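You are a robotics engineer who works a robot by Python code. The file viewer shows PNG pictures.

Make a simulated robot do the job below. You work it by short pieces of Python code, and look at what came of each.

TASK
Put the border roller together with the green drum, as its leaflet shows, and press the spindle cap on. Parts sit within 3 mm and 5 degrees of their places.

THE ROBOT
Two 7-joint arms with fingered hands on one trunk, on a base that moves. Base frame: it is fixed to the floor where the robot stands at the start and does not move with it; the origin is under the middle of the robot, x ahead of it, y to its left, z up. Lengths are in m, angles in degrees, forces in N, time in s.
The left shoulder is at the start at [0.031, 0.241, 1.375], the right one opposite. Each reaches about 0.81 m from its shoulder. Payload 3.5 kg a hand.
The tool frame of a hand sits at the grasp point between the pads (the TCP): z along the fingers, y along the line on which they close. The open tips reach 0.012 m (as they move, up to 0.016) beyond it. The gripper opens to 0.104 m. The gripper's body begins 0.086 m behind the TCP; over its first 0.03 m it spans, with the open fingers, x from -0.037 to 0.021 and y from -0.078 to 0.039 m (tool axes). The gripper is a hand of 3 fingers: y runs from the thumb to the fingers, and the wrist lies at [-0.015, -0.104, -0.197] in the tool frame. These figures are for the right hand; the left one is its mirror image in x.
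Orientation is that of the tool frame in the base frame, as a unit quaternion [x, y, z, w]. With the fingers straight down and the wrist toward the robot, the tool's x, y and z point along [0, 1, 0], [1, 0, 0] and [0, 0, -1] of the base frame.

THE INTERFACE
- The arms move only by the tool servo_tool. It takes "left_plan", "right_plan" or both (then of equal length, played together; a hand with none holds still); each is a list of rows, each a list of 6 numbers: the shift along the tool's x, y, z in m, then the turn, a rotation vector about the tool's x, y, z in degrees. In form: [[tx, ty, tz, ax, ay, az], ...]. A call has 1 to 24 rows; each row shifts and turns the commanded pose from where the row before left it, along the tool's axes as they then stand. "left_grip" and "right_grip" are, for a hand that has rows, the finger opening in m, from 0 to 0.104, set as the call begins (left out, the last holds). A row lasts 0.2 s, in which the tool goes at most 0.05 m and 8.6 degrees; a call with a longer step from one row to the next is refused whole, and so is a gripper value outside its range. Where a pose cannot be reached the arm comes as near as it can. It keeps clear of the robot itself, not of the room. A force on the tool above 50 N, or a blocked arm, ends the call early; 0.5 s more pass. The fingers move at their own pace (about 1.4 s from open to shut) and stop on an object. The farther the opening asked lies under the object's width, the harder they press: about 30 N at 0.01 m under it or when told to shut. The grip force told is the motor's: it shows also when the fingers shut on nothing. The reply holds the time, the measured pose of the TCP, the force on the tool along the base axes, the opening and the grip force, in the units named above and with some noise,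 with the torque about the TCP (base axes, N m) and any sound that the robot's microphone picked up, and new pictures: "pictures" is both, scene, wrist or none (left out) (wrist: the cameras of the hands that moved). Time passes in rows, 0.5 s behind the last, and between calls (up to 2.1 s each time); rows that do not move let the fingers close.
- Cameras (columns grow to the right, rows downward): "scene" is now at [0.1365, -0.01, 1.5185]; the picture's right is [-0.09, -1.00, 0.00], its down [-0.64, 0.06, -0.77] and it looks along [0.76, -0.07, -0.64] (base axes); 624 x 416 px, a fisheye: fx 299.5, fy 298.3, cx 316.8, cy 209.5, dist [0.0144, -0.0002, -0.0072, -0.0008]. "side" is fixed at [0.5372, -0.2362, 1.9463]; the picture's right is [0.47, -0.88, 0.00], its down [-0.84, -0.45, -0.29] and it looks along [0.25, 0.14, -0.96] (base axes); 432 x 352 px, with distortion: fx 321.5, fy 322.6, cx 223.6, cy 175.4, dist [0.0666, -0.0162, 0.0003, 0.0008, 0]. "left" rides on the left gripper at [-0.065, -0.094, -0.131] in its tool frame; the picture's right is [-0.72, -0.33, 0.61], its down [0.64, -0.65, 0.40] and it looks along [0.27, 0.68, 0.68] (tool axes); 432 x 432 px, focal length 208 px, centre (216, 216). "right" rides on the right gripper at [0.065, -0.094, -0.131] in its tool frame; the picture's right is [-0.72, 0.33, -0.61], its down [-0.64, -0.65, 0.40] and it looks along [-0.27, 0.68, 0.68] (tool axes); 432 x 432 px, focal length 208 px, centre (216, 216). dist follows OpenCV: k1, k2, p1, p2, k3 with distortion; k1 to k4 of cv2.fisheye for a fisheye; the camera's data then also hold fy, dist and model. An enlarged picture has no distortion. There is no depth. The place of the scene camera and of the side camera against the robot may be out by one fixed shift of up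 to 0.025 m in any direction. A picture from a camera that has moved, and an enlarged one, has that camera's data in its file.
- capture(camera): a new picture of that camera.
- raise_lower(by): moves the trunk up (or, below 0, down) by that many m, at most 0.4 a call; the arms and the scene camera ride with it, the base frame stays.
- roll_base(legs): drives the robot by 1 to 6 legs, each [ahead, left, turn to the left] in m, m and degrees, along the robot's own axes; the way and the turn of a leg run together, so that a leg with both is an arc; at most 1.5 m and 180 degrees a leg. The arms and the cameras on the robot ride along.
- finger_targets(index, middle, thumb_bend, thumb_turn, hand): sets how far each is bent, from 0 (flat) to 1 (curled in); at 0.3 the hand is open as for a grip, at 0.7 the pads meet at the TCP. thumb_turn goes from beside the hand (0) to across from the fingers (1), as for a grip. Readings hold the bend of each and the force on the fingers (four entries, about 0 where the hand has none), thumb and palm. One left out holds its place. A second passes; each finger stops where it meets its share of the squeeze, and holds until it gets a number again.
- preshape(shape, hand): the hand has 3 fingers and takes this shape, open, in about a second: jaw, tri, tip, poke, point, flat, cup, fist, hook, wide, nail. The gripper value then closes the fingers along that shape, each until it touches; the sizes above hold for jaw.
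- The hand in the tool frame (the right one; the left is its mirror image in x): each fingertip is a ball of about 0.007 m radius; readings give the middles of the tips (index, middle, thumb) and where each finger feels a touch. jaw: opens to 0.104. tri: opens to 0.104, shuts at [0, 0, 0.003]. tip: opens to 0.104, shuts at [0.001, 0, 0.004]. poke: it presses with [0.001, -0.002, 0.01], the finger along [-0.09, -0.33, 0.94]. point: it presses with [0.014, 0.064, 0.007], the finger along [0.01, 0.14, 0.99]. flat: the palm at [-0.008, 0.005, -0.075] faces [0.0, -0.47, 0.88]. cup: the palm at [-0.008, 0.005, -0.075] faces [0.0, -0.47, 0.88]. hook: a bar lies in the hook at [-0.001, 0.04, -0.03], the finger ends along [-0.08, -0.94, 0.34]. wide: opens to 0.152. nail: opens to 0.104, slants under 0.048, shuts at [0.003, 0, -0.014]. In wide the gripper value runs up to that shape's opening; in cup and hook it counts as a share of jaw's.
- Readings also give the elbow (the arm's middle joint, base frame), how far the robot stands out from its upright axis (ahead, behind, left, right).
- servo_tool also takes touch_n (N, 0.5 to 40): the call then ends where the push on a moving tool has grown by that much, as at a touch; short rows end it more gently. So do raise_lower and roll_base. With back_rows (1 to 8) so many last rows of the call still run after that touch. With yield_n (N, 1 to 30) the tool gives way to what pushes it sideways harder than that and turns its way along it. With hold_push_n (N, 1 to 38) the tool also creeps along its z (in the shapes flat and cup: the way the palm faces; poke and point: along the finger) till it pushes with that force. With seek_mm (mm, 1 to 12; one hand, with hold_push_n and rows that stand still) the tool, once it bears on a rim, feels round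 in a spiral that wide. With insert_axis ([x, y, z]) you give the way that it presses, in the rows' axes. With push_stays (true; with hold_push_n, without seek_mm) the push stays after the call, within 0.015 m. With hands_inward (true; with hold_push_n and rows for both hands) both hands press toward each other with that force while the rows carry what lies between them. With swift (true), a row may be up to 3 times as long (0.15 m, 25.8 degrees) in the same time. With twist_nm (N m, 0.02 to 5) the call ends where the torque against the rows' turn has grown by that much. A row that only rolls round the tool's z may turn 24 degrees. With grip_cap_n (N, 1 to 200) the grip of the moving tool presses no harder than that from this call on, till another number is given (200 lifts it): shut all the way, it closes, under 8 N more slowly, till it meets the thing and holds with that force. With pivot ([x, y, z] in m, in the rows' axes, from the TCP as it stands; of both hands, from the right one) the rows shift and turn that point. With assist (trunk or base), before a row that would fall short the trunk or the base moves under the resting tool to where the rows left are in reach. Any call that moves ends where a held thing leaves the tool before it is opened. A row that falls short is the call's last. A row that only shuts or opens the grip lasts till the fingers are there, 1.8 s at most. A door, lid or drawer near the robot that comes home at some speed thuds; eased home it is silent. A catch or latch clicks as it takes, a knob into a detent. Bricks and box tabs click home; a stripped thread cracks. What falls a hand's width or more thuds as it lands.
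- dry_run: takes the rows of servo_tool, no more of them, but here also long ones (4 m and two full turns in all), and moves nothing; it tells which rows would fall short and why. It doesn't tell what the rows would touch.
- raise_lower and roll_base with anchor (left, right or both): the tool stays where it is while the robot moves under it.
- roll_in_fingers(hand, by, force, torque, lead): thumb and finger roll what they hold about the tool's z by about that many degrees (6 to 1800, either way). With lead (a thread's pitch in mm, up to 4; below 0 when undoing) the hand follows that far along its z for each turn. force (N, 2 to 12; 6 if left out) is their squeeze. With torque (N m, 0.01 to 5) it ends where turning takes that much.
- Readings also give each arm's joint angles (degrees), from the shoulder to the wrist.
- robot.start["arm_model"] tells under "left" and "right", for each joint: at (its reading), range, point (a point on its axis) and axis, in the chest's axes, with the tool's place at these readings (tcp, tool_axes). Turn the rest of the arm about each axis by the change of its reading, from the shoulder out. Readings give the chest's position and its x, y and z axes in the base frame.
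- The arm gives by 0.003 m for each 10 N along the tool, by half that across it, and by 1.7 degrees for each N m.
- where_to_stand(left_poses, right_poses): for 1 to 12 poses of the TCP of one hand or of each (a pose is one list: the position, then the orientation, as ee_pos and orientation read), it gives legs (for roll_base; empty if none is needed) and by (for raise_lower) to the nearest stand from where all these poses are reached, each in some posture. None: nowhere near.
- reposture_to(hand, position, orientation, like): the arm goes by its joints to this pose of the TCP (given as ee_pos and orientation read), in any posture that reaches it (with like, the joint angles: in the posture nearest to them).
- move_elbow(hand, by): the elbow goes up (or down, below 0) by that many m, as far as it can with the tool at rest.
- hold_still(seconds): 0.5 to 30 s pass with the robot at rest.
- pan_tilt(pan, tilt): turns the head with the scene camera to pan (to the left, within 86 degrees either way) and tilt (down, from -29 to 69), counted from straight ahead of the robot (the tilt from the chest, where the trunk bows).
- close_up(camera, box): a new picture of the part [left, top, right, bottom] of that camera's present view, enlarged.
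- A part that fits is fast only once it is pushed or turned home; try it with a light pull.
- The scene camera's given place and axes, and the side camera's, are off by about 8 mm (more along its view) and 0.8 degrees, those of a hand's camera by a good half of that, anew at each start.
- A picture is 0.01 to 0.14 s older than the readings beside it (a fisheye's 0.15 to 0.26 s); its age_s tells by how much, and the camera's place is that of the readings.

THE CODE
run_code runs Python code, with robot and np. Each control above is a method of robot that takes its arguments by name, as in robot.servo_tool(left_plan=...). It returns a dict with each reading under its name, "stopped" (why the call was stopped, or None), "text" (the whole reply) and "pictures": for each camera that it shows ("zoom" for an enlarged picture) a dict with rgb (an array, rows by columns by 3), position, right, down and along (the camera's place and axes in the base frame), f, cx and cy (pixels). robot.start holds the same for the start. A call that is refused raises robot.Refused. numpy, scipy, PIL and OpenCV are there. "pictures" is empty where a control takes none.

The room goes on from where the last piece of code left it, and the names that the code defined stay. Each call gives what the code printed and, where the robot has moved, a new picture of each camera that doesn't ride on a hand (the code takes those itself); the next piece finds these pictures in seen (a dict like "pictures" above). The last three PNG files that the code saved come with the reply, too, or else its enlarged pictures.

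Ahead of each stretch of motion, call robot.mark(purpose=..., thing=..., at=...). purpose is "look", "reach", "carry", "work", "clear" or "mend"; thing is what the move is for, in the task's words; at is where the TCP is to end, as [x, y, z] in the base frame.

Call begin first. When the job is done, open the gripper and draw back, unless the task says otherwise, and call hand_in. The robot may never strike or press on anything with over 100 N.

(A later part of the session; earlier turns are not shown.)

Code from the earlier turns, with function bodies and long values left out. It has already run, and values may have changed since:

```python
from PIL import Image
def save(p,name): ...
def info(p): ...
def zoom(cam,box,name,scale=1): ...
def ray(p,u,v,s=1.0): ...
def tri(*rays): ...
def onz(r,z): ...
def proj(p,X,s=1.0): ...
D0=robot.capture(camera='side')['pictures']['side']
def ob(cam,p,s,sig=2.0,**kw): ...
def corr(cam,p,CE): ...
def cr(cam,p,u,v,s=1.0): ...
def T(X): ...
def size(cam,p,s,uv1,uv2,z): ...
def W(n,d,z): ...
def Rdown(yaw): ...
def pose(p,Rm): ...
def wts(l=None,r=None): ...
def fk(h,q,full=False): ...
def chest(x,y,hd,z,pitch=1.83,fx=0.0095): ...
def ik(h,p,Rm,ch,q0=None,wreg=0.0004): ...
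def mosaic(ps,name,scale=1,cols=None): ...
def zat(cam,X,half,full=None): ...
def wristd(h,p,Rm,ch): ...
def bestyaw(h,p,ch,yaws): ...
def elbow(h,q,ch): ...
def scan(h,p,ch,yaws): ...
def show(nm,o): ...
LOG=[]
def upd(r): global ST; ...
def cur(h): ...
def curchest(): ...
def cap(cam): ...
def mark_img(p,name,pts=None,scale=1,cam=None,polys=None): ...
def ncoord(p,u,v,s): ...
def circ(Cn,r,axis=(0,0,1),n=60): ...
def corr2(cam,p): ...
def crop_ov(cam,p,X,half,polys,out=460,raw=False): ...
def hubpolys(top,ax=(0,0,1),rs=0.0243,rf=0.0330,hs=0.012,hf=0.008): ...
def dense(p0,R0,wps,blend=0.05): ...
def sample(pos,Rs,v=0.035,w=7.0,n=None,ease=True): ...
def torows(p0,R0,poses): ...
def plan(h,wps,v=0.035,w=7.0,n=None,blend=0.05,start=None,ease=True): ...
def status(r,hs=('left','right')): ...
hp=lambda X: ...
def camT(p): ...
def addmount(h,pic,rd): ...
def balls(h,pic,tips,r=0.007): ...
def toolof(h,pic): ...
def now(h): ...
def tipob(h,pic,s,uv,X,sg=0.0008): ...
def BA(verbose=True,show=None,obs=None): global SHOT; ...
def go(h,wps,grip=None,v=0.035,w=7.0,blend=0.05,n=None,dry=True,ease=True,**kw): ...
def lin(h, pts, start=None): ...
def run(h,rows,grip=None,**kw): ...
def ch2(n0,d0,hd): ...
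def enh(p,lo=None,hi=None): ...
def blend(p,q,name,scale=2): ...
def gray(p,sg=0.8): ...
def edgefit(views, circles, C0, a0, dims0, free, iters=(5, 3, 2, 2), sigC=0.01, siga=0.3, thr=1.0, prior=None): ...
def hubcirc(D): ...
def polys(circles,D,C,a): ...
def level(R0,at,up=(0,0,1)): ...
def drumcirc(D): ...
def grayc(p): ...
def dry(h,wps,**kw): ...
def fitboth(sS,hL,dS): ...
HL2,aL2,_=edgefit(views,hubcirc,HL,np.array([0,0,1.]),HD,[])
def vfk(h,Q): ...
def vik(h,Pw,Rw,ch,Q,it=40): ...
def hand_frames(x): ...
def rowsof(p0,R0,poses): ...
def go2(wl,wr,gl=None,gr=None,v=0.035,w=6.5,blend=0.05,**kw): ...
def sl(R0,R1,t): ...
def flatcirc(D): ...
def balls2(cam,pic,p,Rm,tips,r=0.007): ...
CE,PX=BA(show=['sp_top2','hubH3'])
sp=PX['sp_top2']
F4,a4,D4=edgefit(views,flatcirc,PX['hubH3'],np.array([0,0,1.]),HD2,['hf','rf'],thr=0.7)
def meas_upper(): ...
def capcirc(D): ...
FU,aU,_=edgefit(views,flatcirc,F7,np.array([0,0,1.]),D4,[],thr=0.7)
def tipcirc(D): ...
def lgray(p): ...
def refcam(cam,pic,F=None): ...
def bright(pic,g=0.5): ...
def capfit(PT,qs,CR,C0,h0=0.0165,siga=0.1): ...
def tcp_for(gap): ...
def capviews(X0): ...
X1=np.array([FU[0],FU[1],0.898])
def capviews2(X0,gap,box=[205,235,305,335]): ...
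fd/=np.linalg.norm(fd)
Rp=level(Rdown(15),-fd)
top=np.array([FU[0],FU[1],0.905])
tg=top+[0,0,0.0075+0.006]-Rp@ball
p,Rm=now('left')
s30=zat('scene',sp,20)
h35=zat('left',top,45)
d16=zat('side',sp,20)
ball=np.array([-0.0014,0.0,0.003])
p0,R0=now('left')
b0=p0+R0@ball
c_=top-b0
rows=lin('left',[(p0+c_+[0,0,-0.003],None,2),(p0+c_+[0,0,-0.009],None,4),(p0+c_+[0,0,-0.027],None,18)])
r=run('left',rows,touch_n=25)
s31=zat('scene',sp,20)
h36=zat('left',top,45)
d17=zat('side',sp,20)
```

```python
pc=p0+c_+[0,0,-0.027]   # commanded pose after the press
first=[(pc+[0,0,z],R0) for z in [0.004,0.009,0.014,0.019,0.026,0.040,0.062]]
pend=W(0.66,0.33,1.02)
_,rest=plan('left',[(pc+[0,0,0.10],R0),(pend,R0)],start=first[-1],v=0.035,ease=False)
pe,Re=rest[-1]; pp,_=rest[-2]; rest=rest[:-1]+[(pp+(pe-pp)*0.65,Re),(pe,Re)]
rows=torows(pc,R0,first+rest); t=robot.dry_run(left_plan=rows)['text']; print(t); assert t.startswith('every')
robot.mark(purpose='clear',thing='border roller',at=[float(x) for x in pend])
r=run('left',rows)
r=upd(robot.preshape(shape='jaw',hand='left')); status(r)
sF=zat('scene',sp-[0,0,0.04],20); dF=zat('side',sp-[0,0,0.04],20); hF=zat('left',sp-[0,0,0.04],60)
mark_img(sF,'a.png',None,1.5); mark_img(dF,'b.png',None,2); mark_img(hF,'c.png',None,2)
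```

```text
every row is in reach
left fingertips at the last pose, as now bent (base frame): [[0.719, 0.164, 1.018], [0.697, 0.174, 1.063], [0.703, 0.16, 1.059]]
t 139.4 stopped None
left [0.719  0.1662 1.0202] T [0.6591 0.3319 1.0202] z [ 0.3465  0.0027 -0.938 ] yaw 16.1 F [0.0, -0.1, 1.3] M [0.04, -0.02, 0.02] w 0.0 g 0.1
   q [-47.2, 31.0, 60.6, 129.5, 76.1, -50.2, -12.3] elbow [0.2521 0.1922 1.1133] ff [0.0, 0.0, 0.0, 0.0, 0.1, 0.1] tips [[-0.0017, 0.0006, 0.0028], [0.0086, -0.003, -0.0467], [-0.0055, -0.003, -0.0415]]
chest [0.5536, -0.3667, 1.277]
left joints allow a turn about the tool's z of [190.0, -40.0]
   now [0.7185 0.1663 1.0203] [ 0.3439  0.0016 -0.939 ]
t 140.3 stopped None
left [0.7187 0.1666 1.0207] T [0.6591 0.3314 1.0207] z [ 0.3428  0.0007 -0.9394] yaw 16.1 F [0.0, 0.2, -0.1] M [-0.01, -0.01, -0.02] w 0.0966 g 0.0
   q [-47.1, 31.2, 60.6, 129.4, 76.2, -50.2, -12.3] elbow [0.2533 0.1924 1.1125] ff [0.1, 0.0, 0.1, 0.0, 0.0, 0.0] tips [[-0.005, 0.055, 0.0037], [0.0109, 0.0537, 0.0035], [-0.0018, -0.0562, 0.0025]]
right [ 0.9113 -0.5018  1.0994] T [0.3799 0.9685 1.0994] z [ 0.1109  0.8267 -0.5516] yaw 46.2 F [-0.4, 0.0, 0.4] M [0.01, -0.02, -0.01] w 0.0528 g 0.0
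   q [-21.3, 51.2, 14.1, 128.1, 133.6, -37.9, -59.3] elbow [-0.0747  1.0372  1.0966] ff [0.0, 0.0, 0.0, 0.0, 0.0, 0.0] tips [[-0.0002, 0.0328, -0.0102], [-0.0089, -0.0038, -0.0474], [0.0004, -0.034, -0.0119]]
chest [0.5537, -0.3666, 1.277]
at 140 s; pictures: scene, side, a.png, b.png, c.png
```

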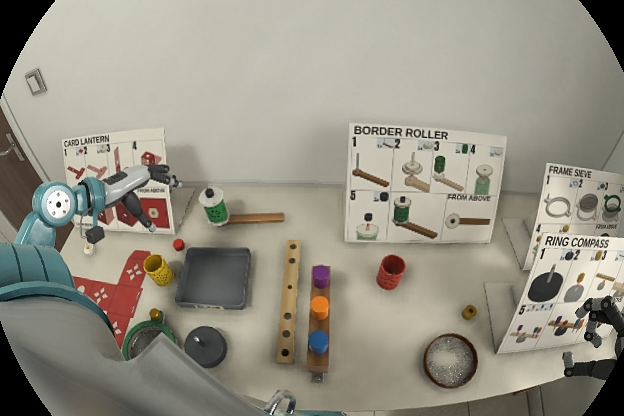

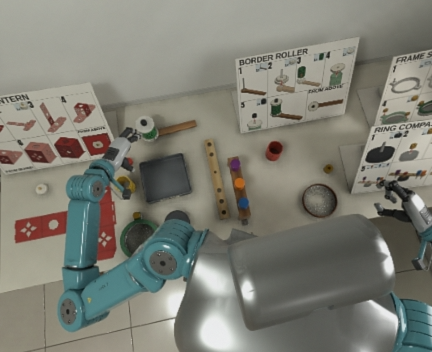

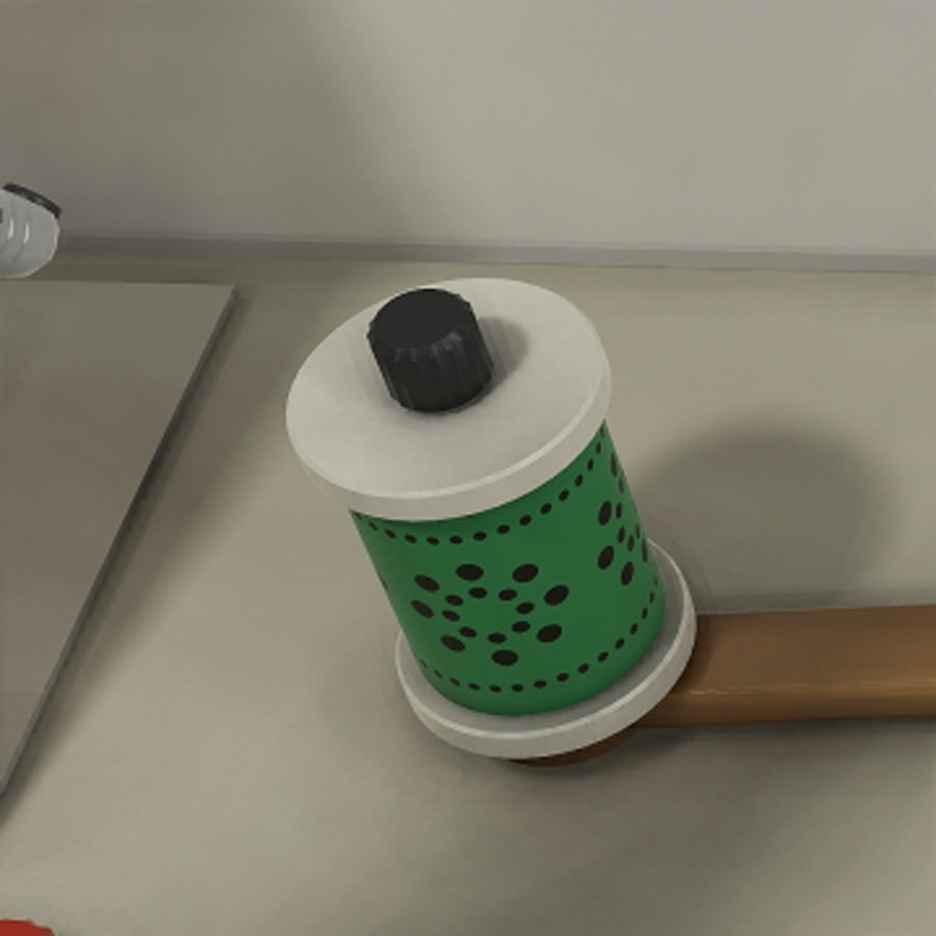

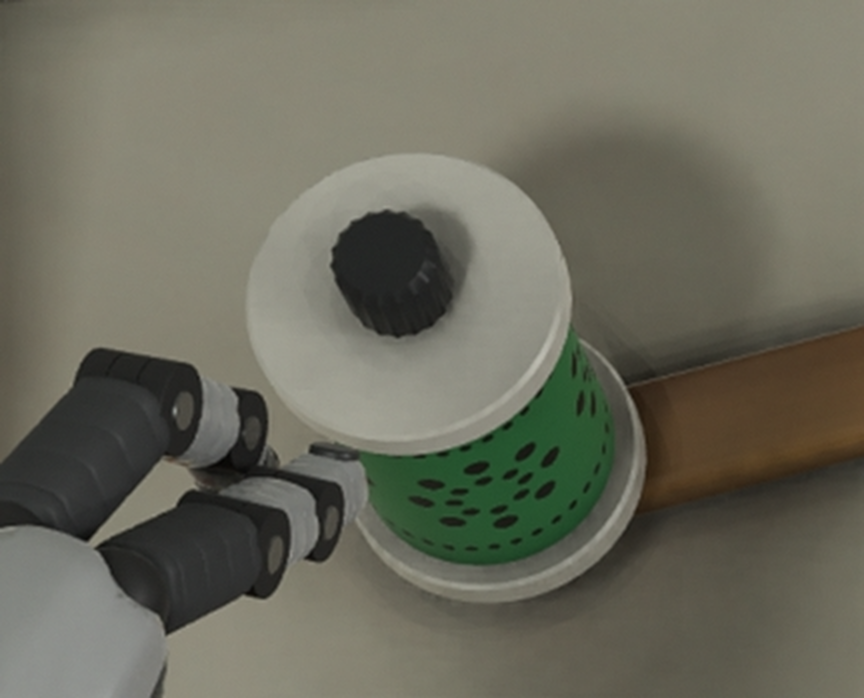

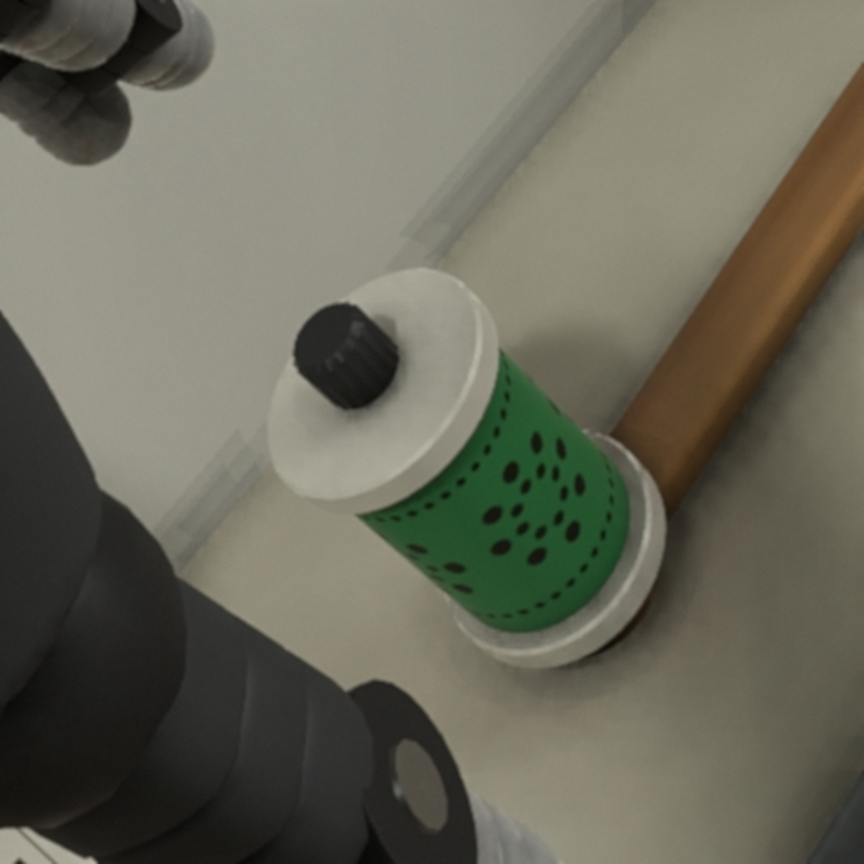

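```python
vs=[('left',hF),('scene',sF),('side',dF)]
views=[(corr(c_,p_,CE),gray(p_),1,None) for c_,p_ in vs]
Fu,au,_=edgefit(views,flatcirc,FU,np.array([0,0,1.]),D4,[],thr=0.7,iters=(7,4,2,2))
def lowcirc(D): return [(D['rf']-D['cf'],0,'front'),(D['rf'],D['cf'],'front'),(D['rf'],D['hf']-D['cf'],'front')]
Fl,al,_=edgefit(views,lowcirc,HL2-[0,0,0.010],np.array([0,0,1.]),D4,[],thr=0.7,iters=(6,4,2,2),siga=0.02,sigC=0.002)
print('upper top',Fu,au,'lower flange top',Fl,al,'between',Fu-Fl,'(0.070+0.009 expected)')
Kc,er=tri(ray(views[1][0],421,318,1.5),ray(views[2][0],383,255,2),ray(views[0][0],326,338,2)); print('cap top - upper top',Kc-Fu,er,'cap top on axis',[onz(ray(views[i][0],*uv,s),0.9045)-Fu for i,uv,s in[(1,(421,318),1.5),(2,(383,255),2)]])
lf=robot.close_up(camera='scene',box=[343,118,508,248])['pictures']['zoom']; mark_img(lf,'a.png',None,1.8)
Dn=cap('side'); blend(D0,Dn,'b.png',2.8)
```

```text
n 756 med 0.5 {'rs': np.float64(0.0243), 'c': np.float64(0.0021), 'cr': np.float64(0.002), 'rh': np.float64(0.0054), 'rf': np.float64(0.033), 'cf': np.float64(0.001), 'hs': np.float64(0.0098), 'hf': np.float64(0.0091)}
n 496 med 0.3 {'rs': np.float64(0.0243), 'c': np.float64(0.0021), 'cr': np.float64(0.002), 'rh': np.float64(0.0054), 'rf': np.float64(0.033), 'cf': np.float64(0.001), 'hs': np.float64(0.0098), 'hf': np.float64(0.0091)}
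upper top [0.8536 0.2564 0.8855] [ 0.0002 -0.0021  1.    ] lower flange top [0.8538 0.2565 0.8057] [-0.005   0.0158  0.9999] between [-0.0003 -0.0001  0.0798] (0.070+0.009 expected)
cap top - upper top [0.0006 0.0009 0.0167] [0.0009, 0.0008, 0.0007] cap top on axis [array([ 0.0003, -0.0005,  0.019 ]), array([-0.0002, -0.0011,  0.019 ])]
at 140 s; pictures: a.png, b.png
```

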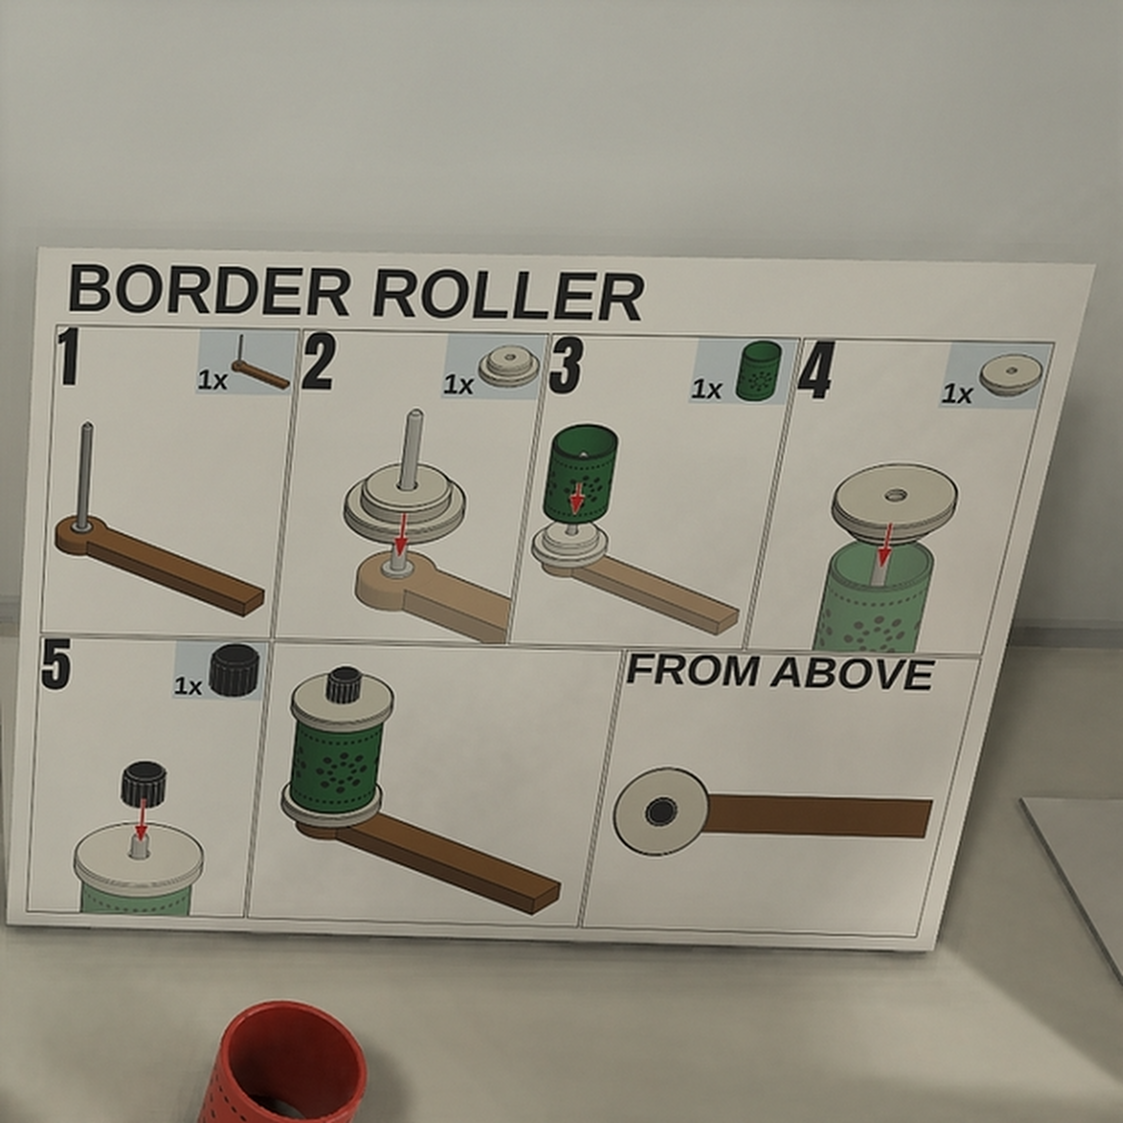

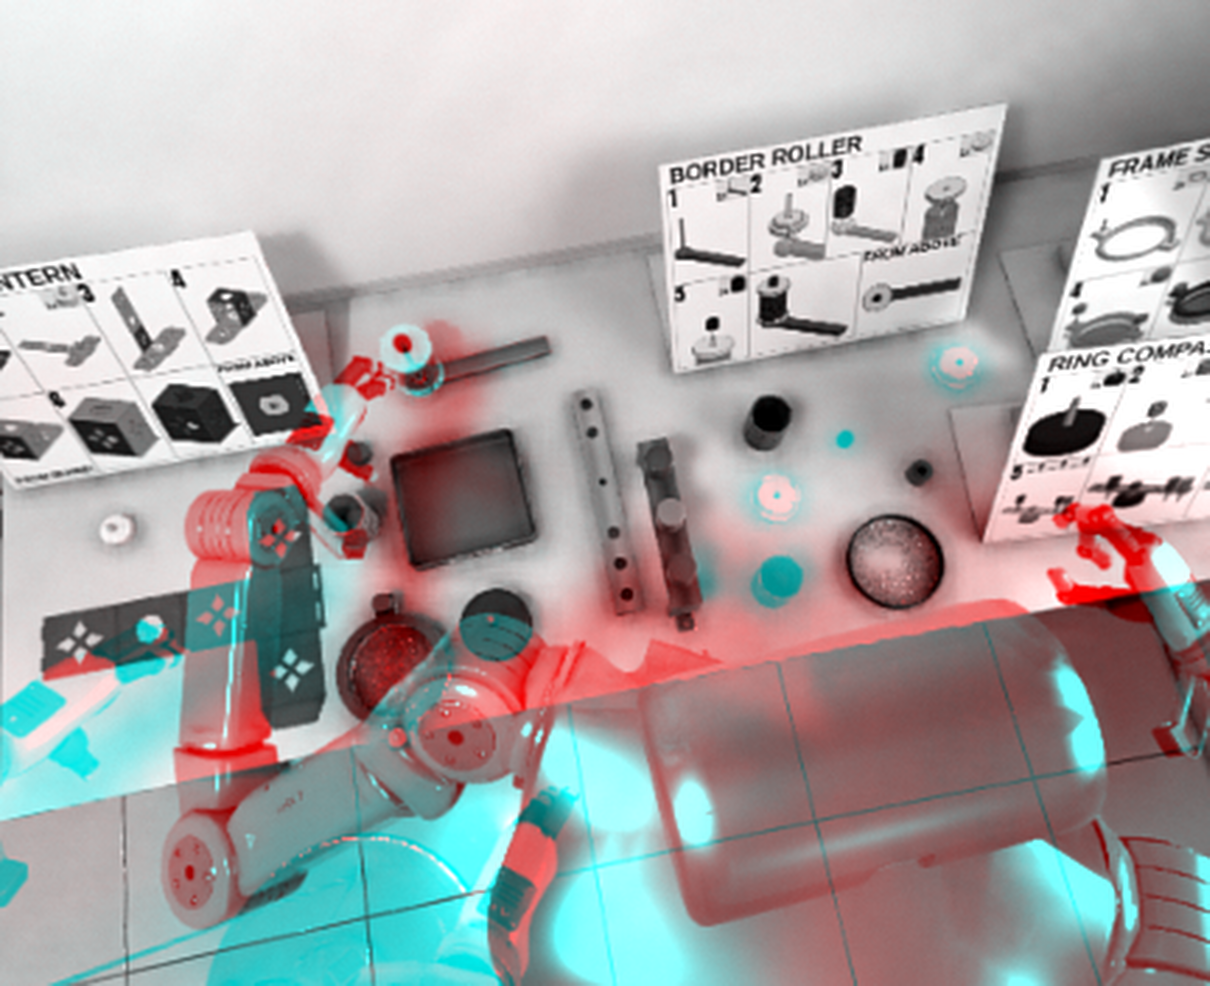

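Request:
hand_in()

```text
Handed in.
```

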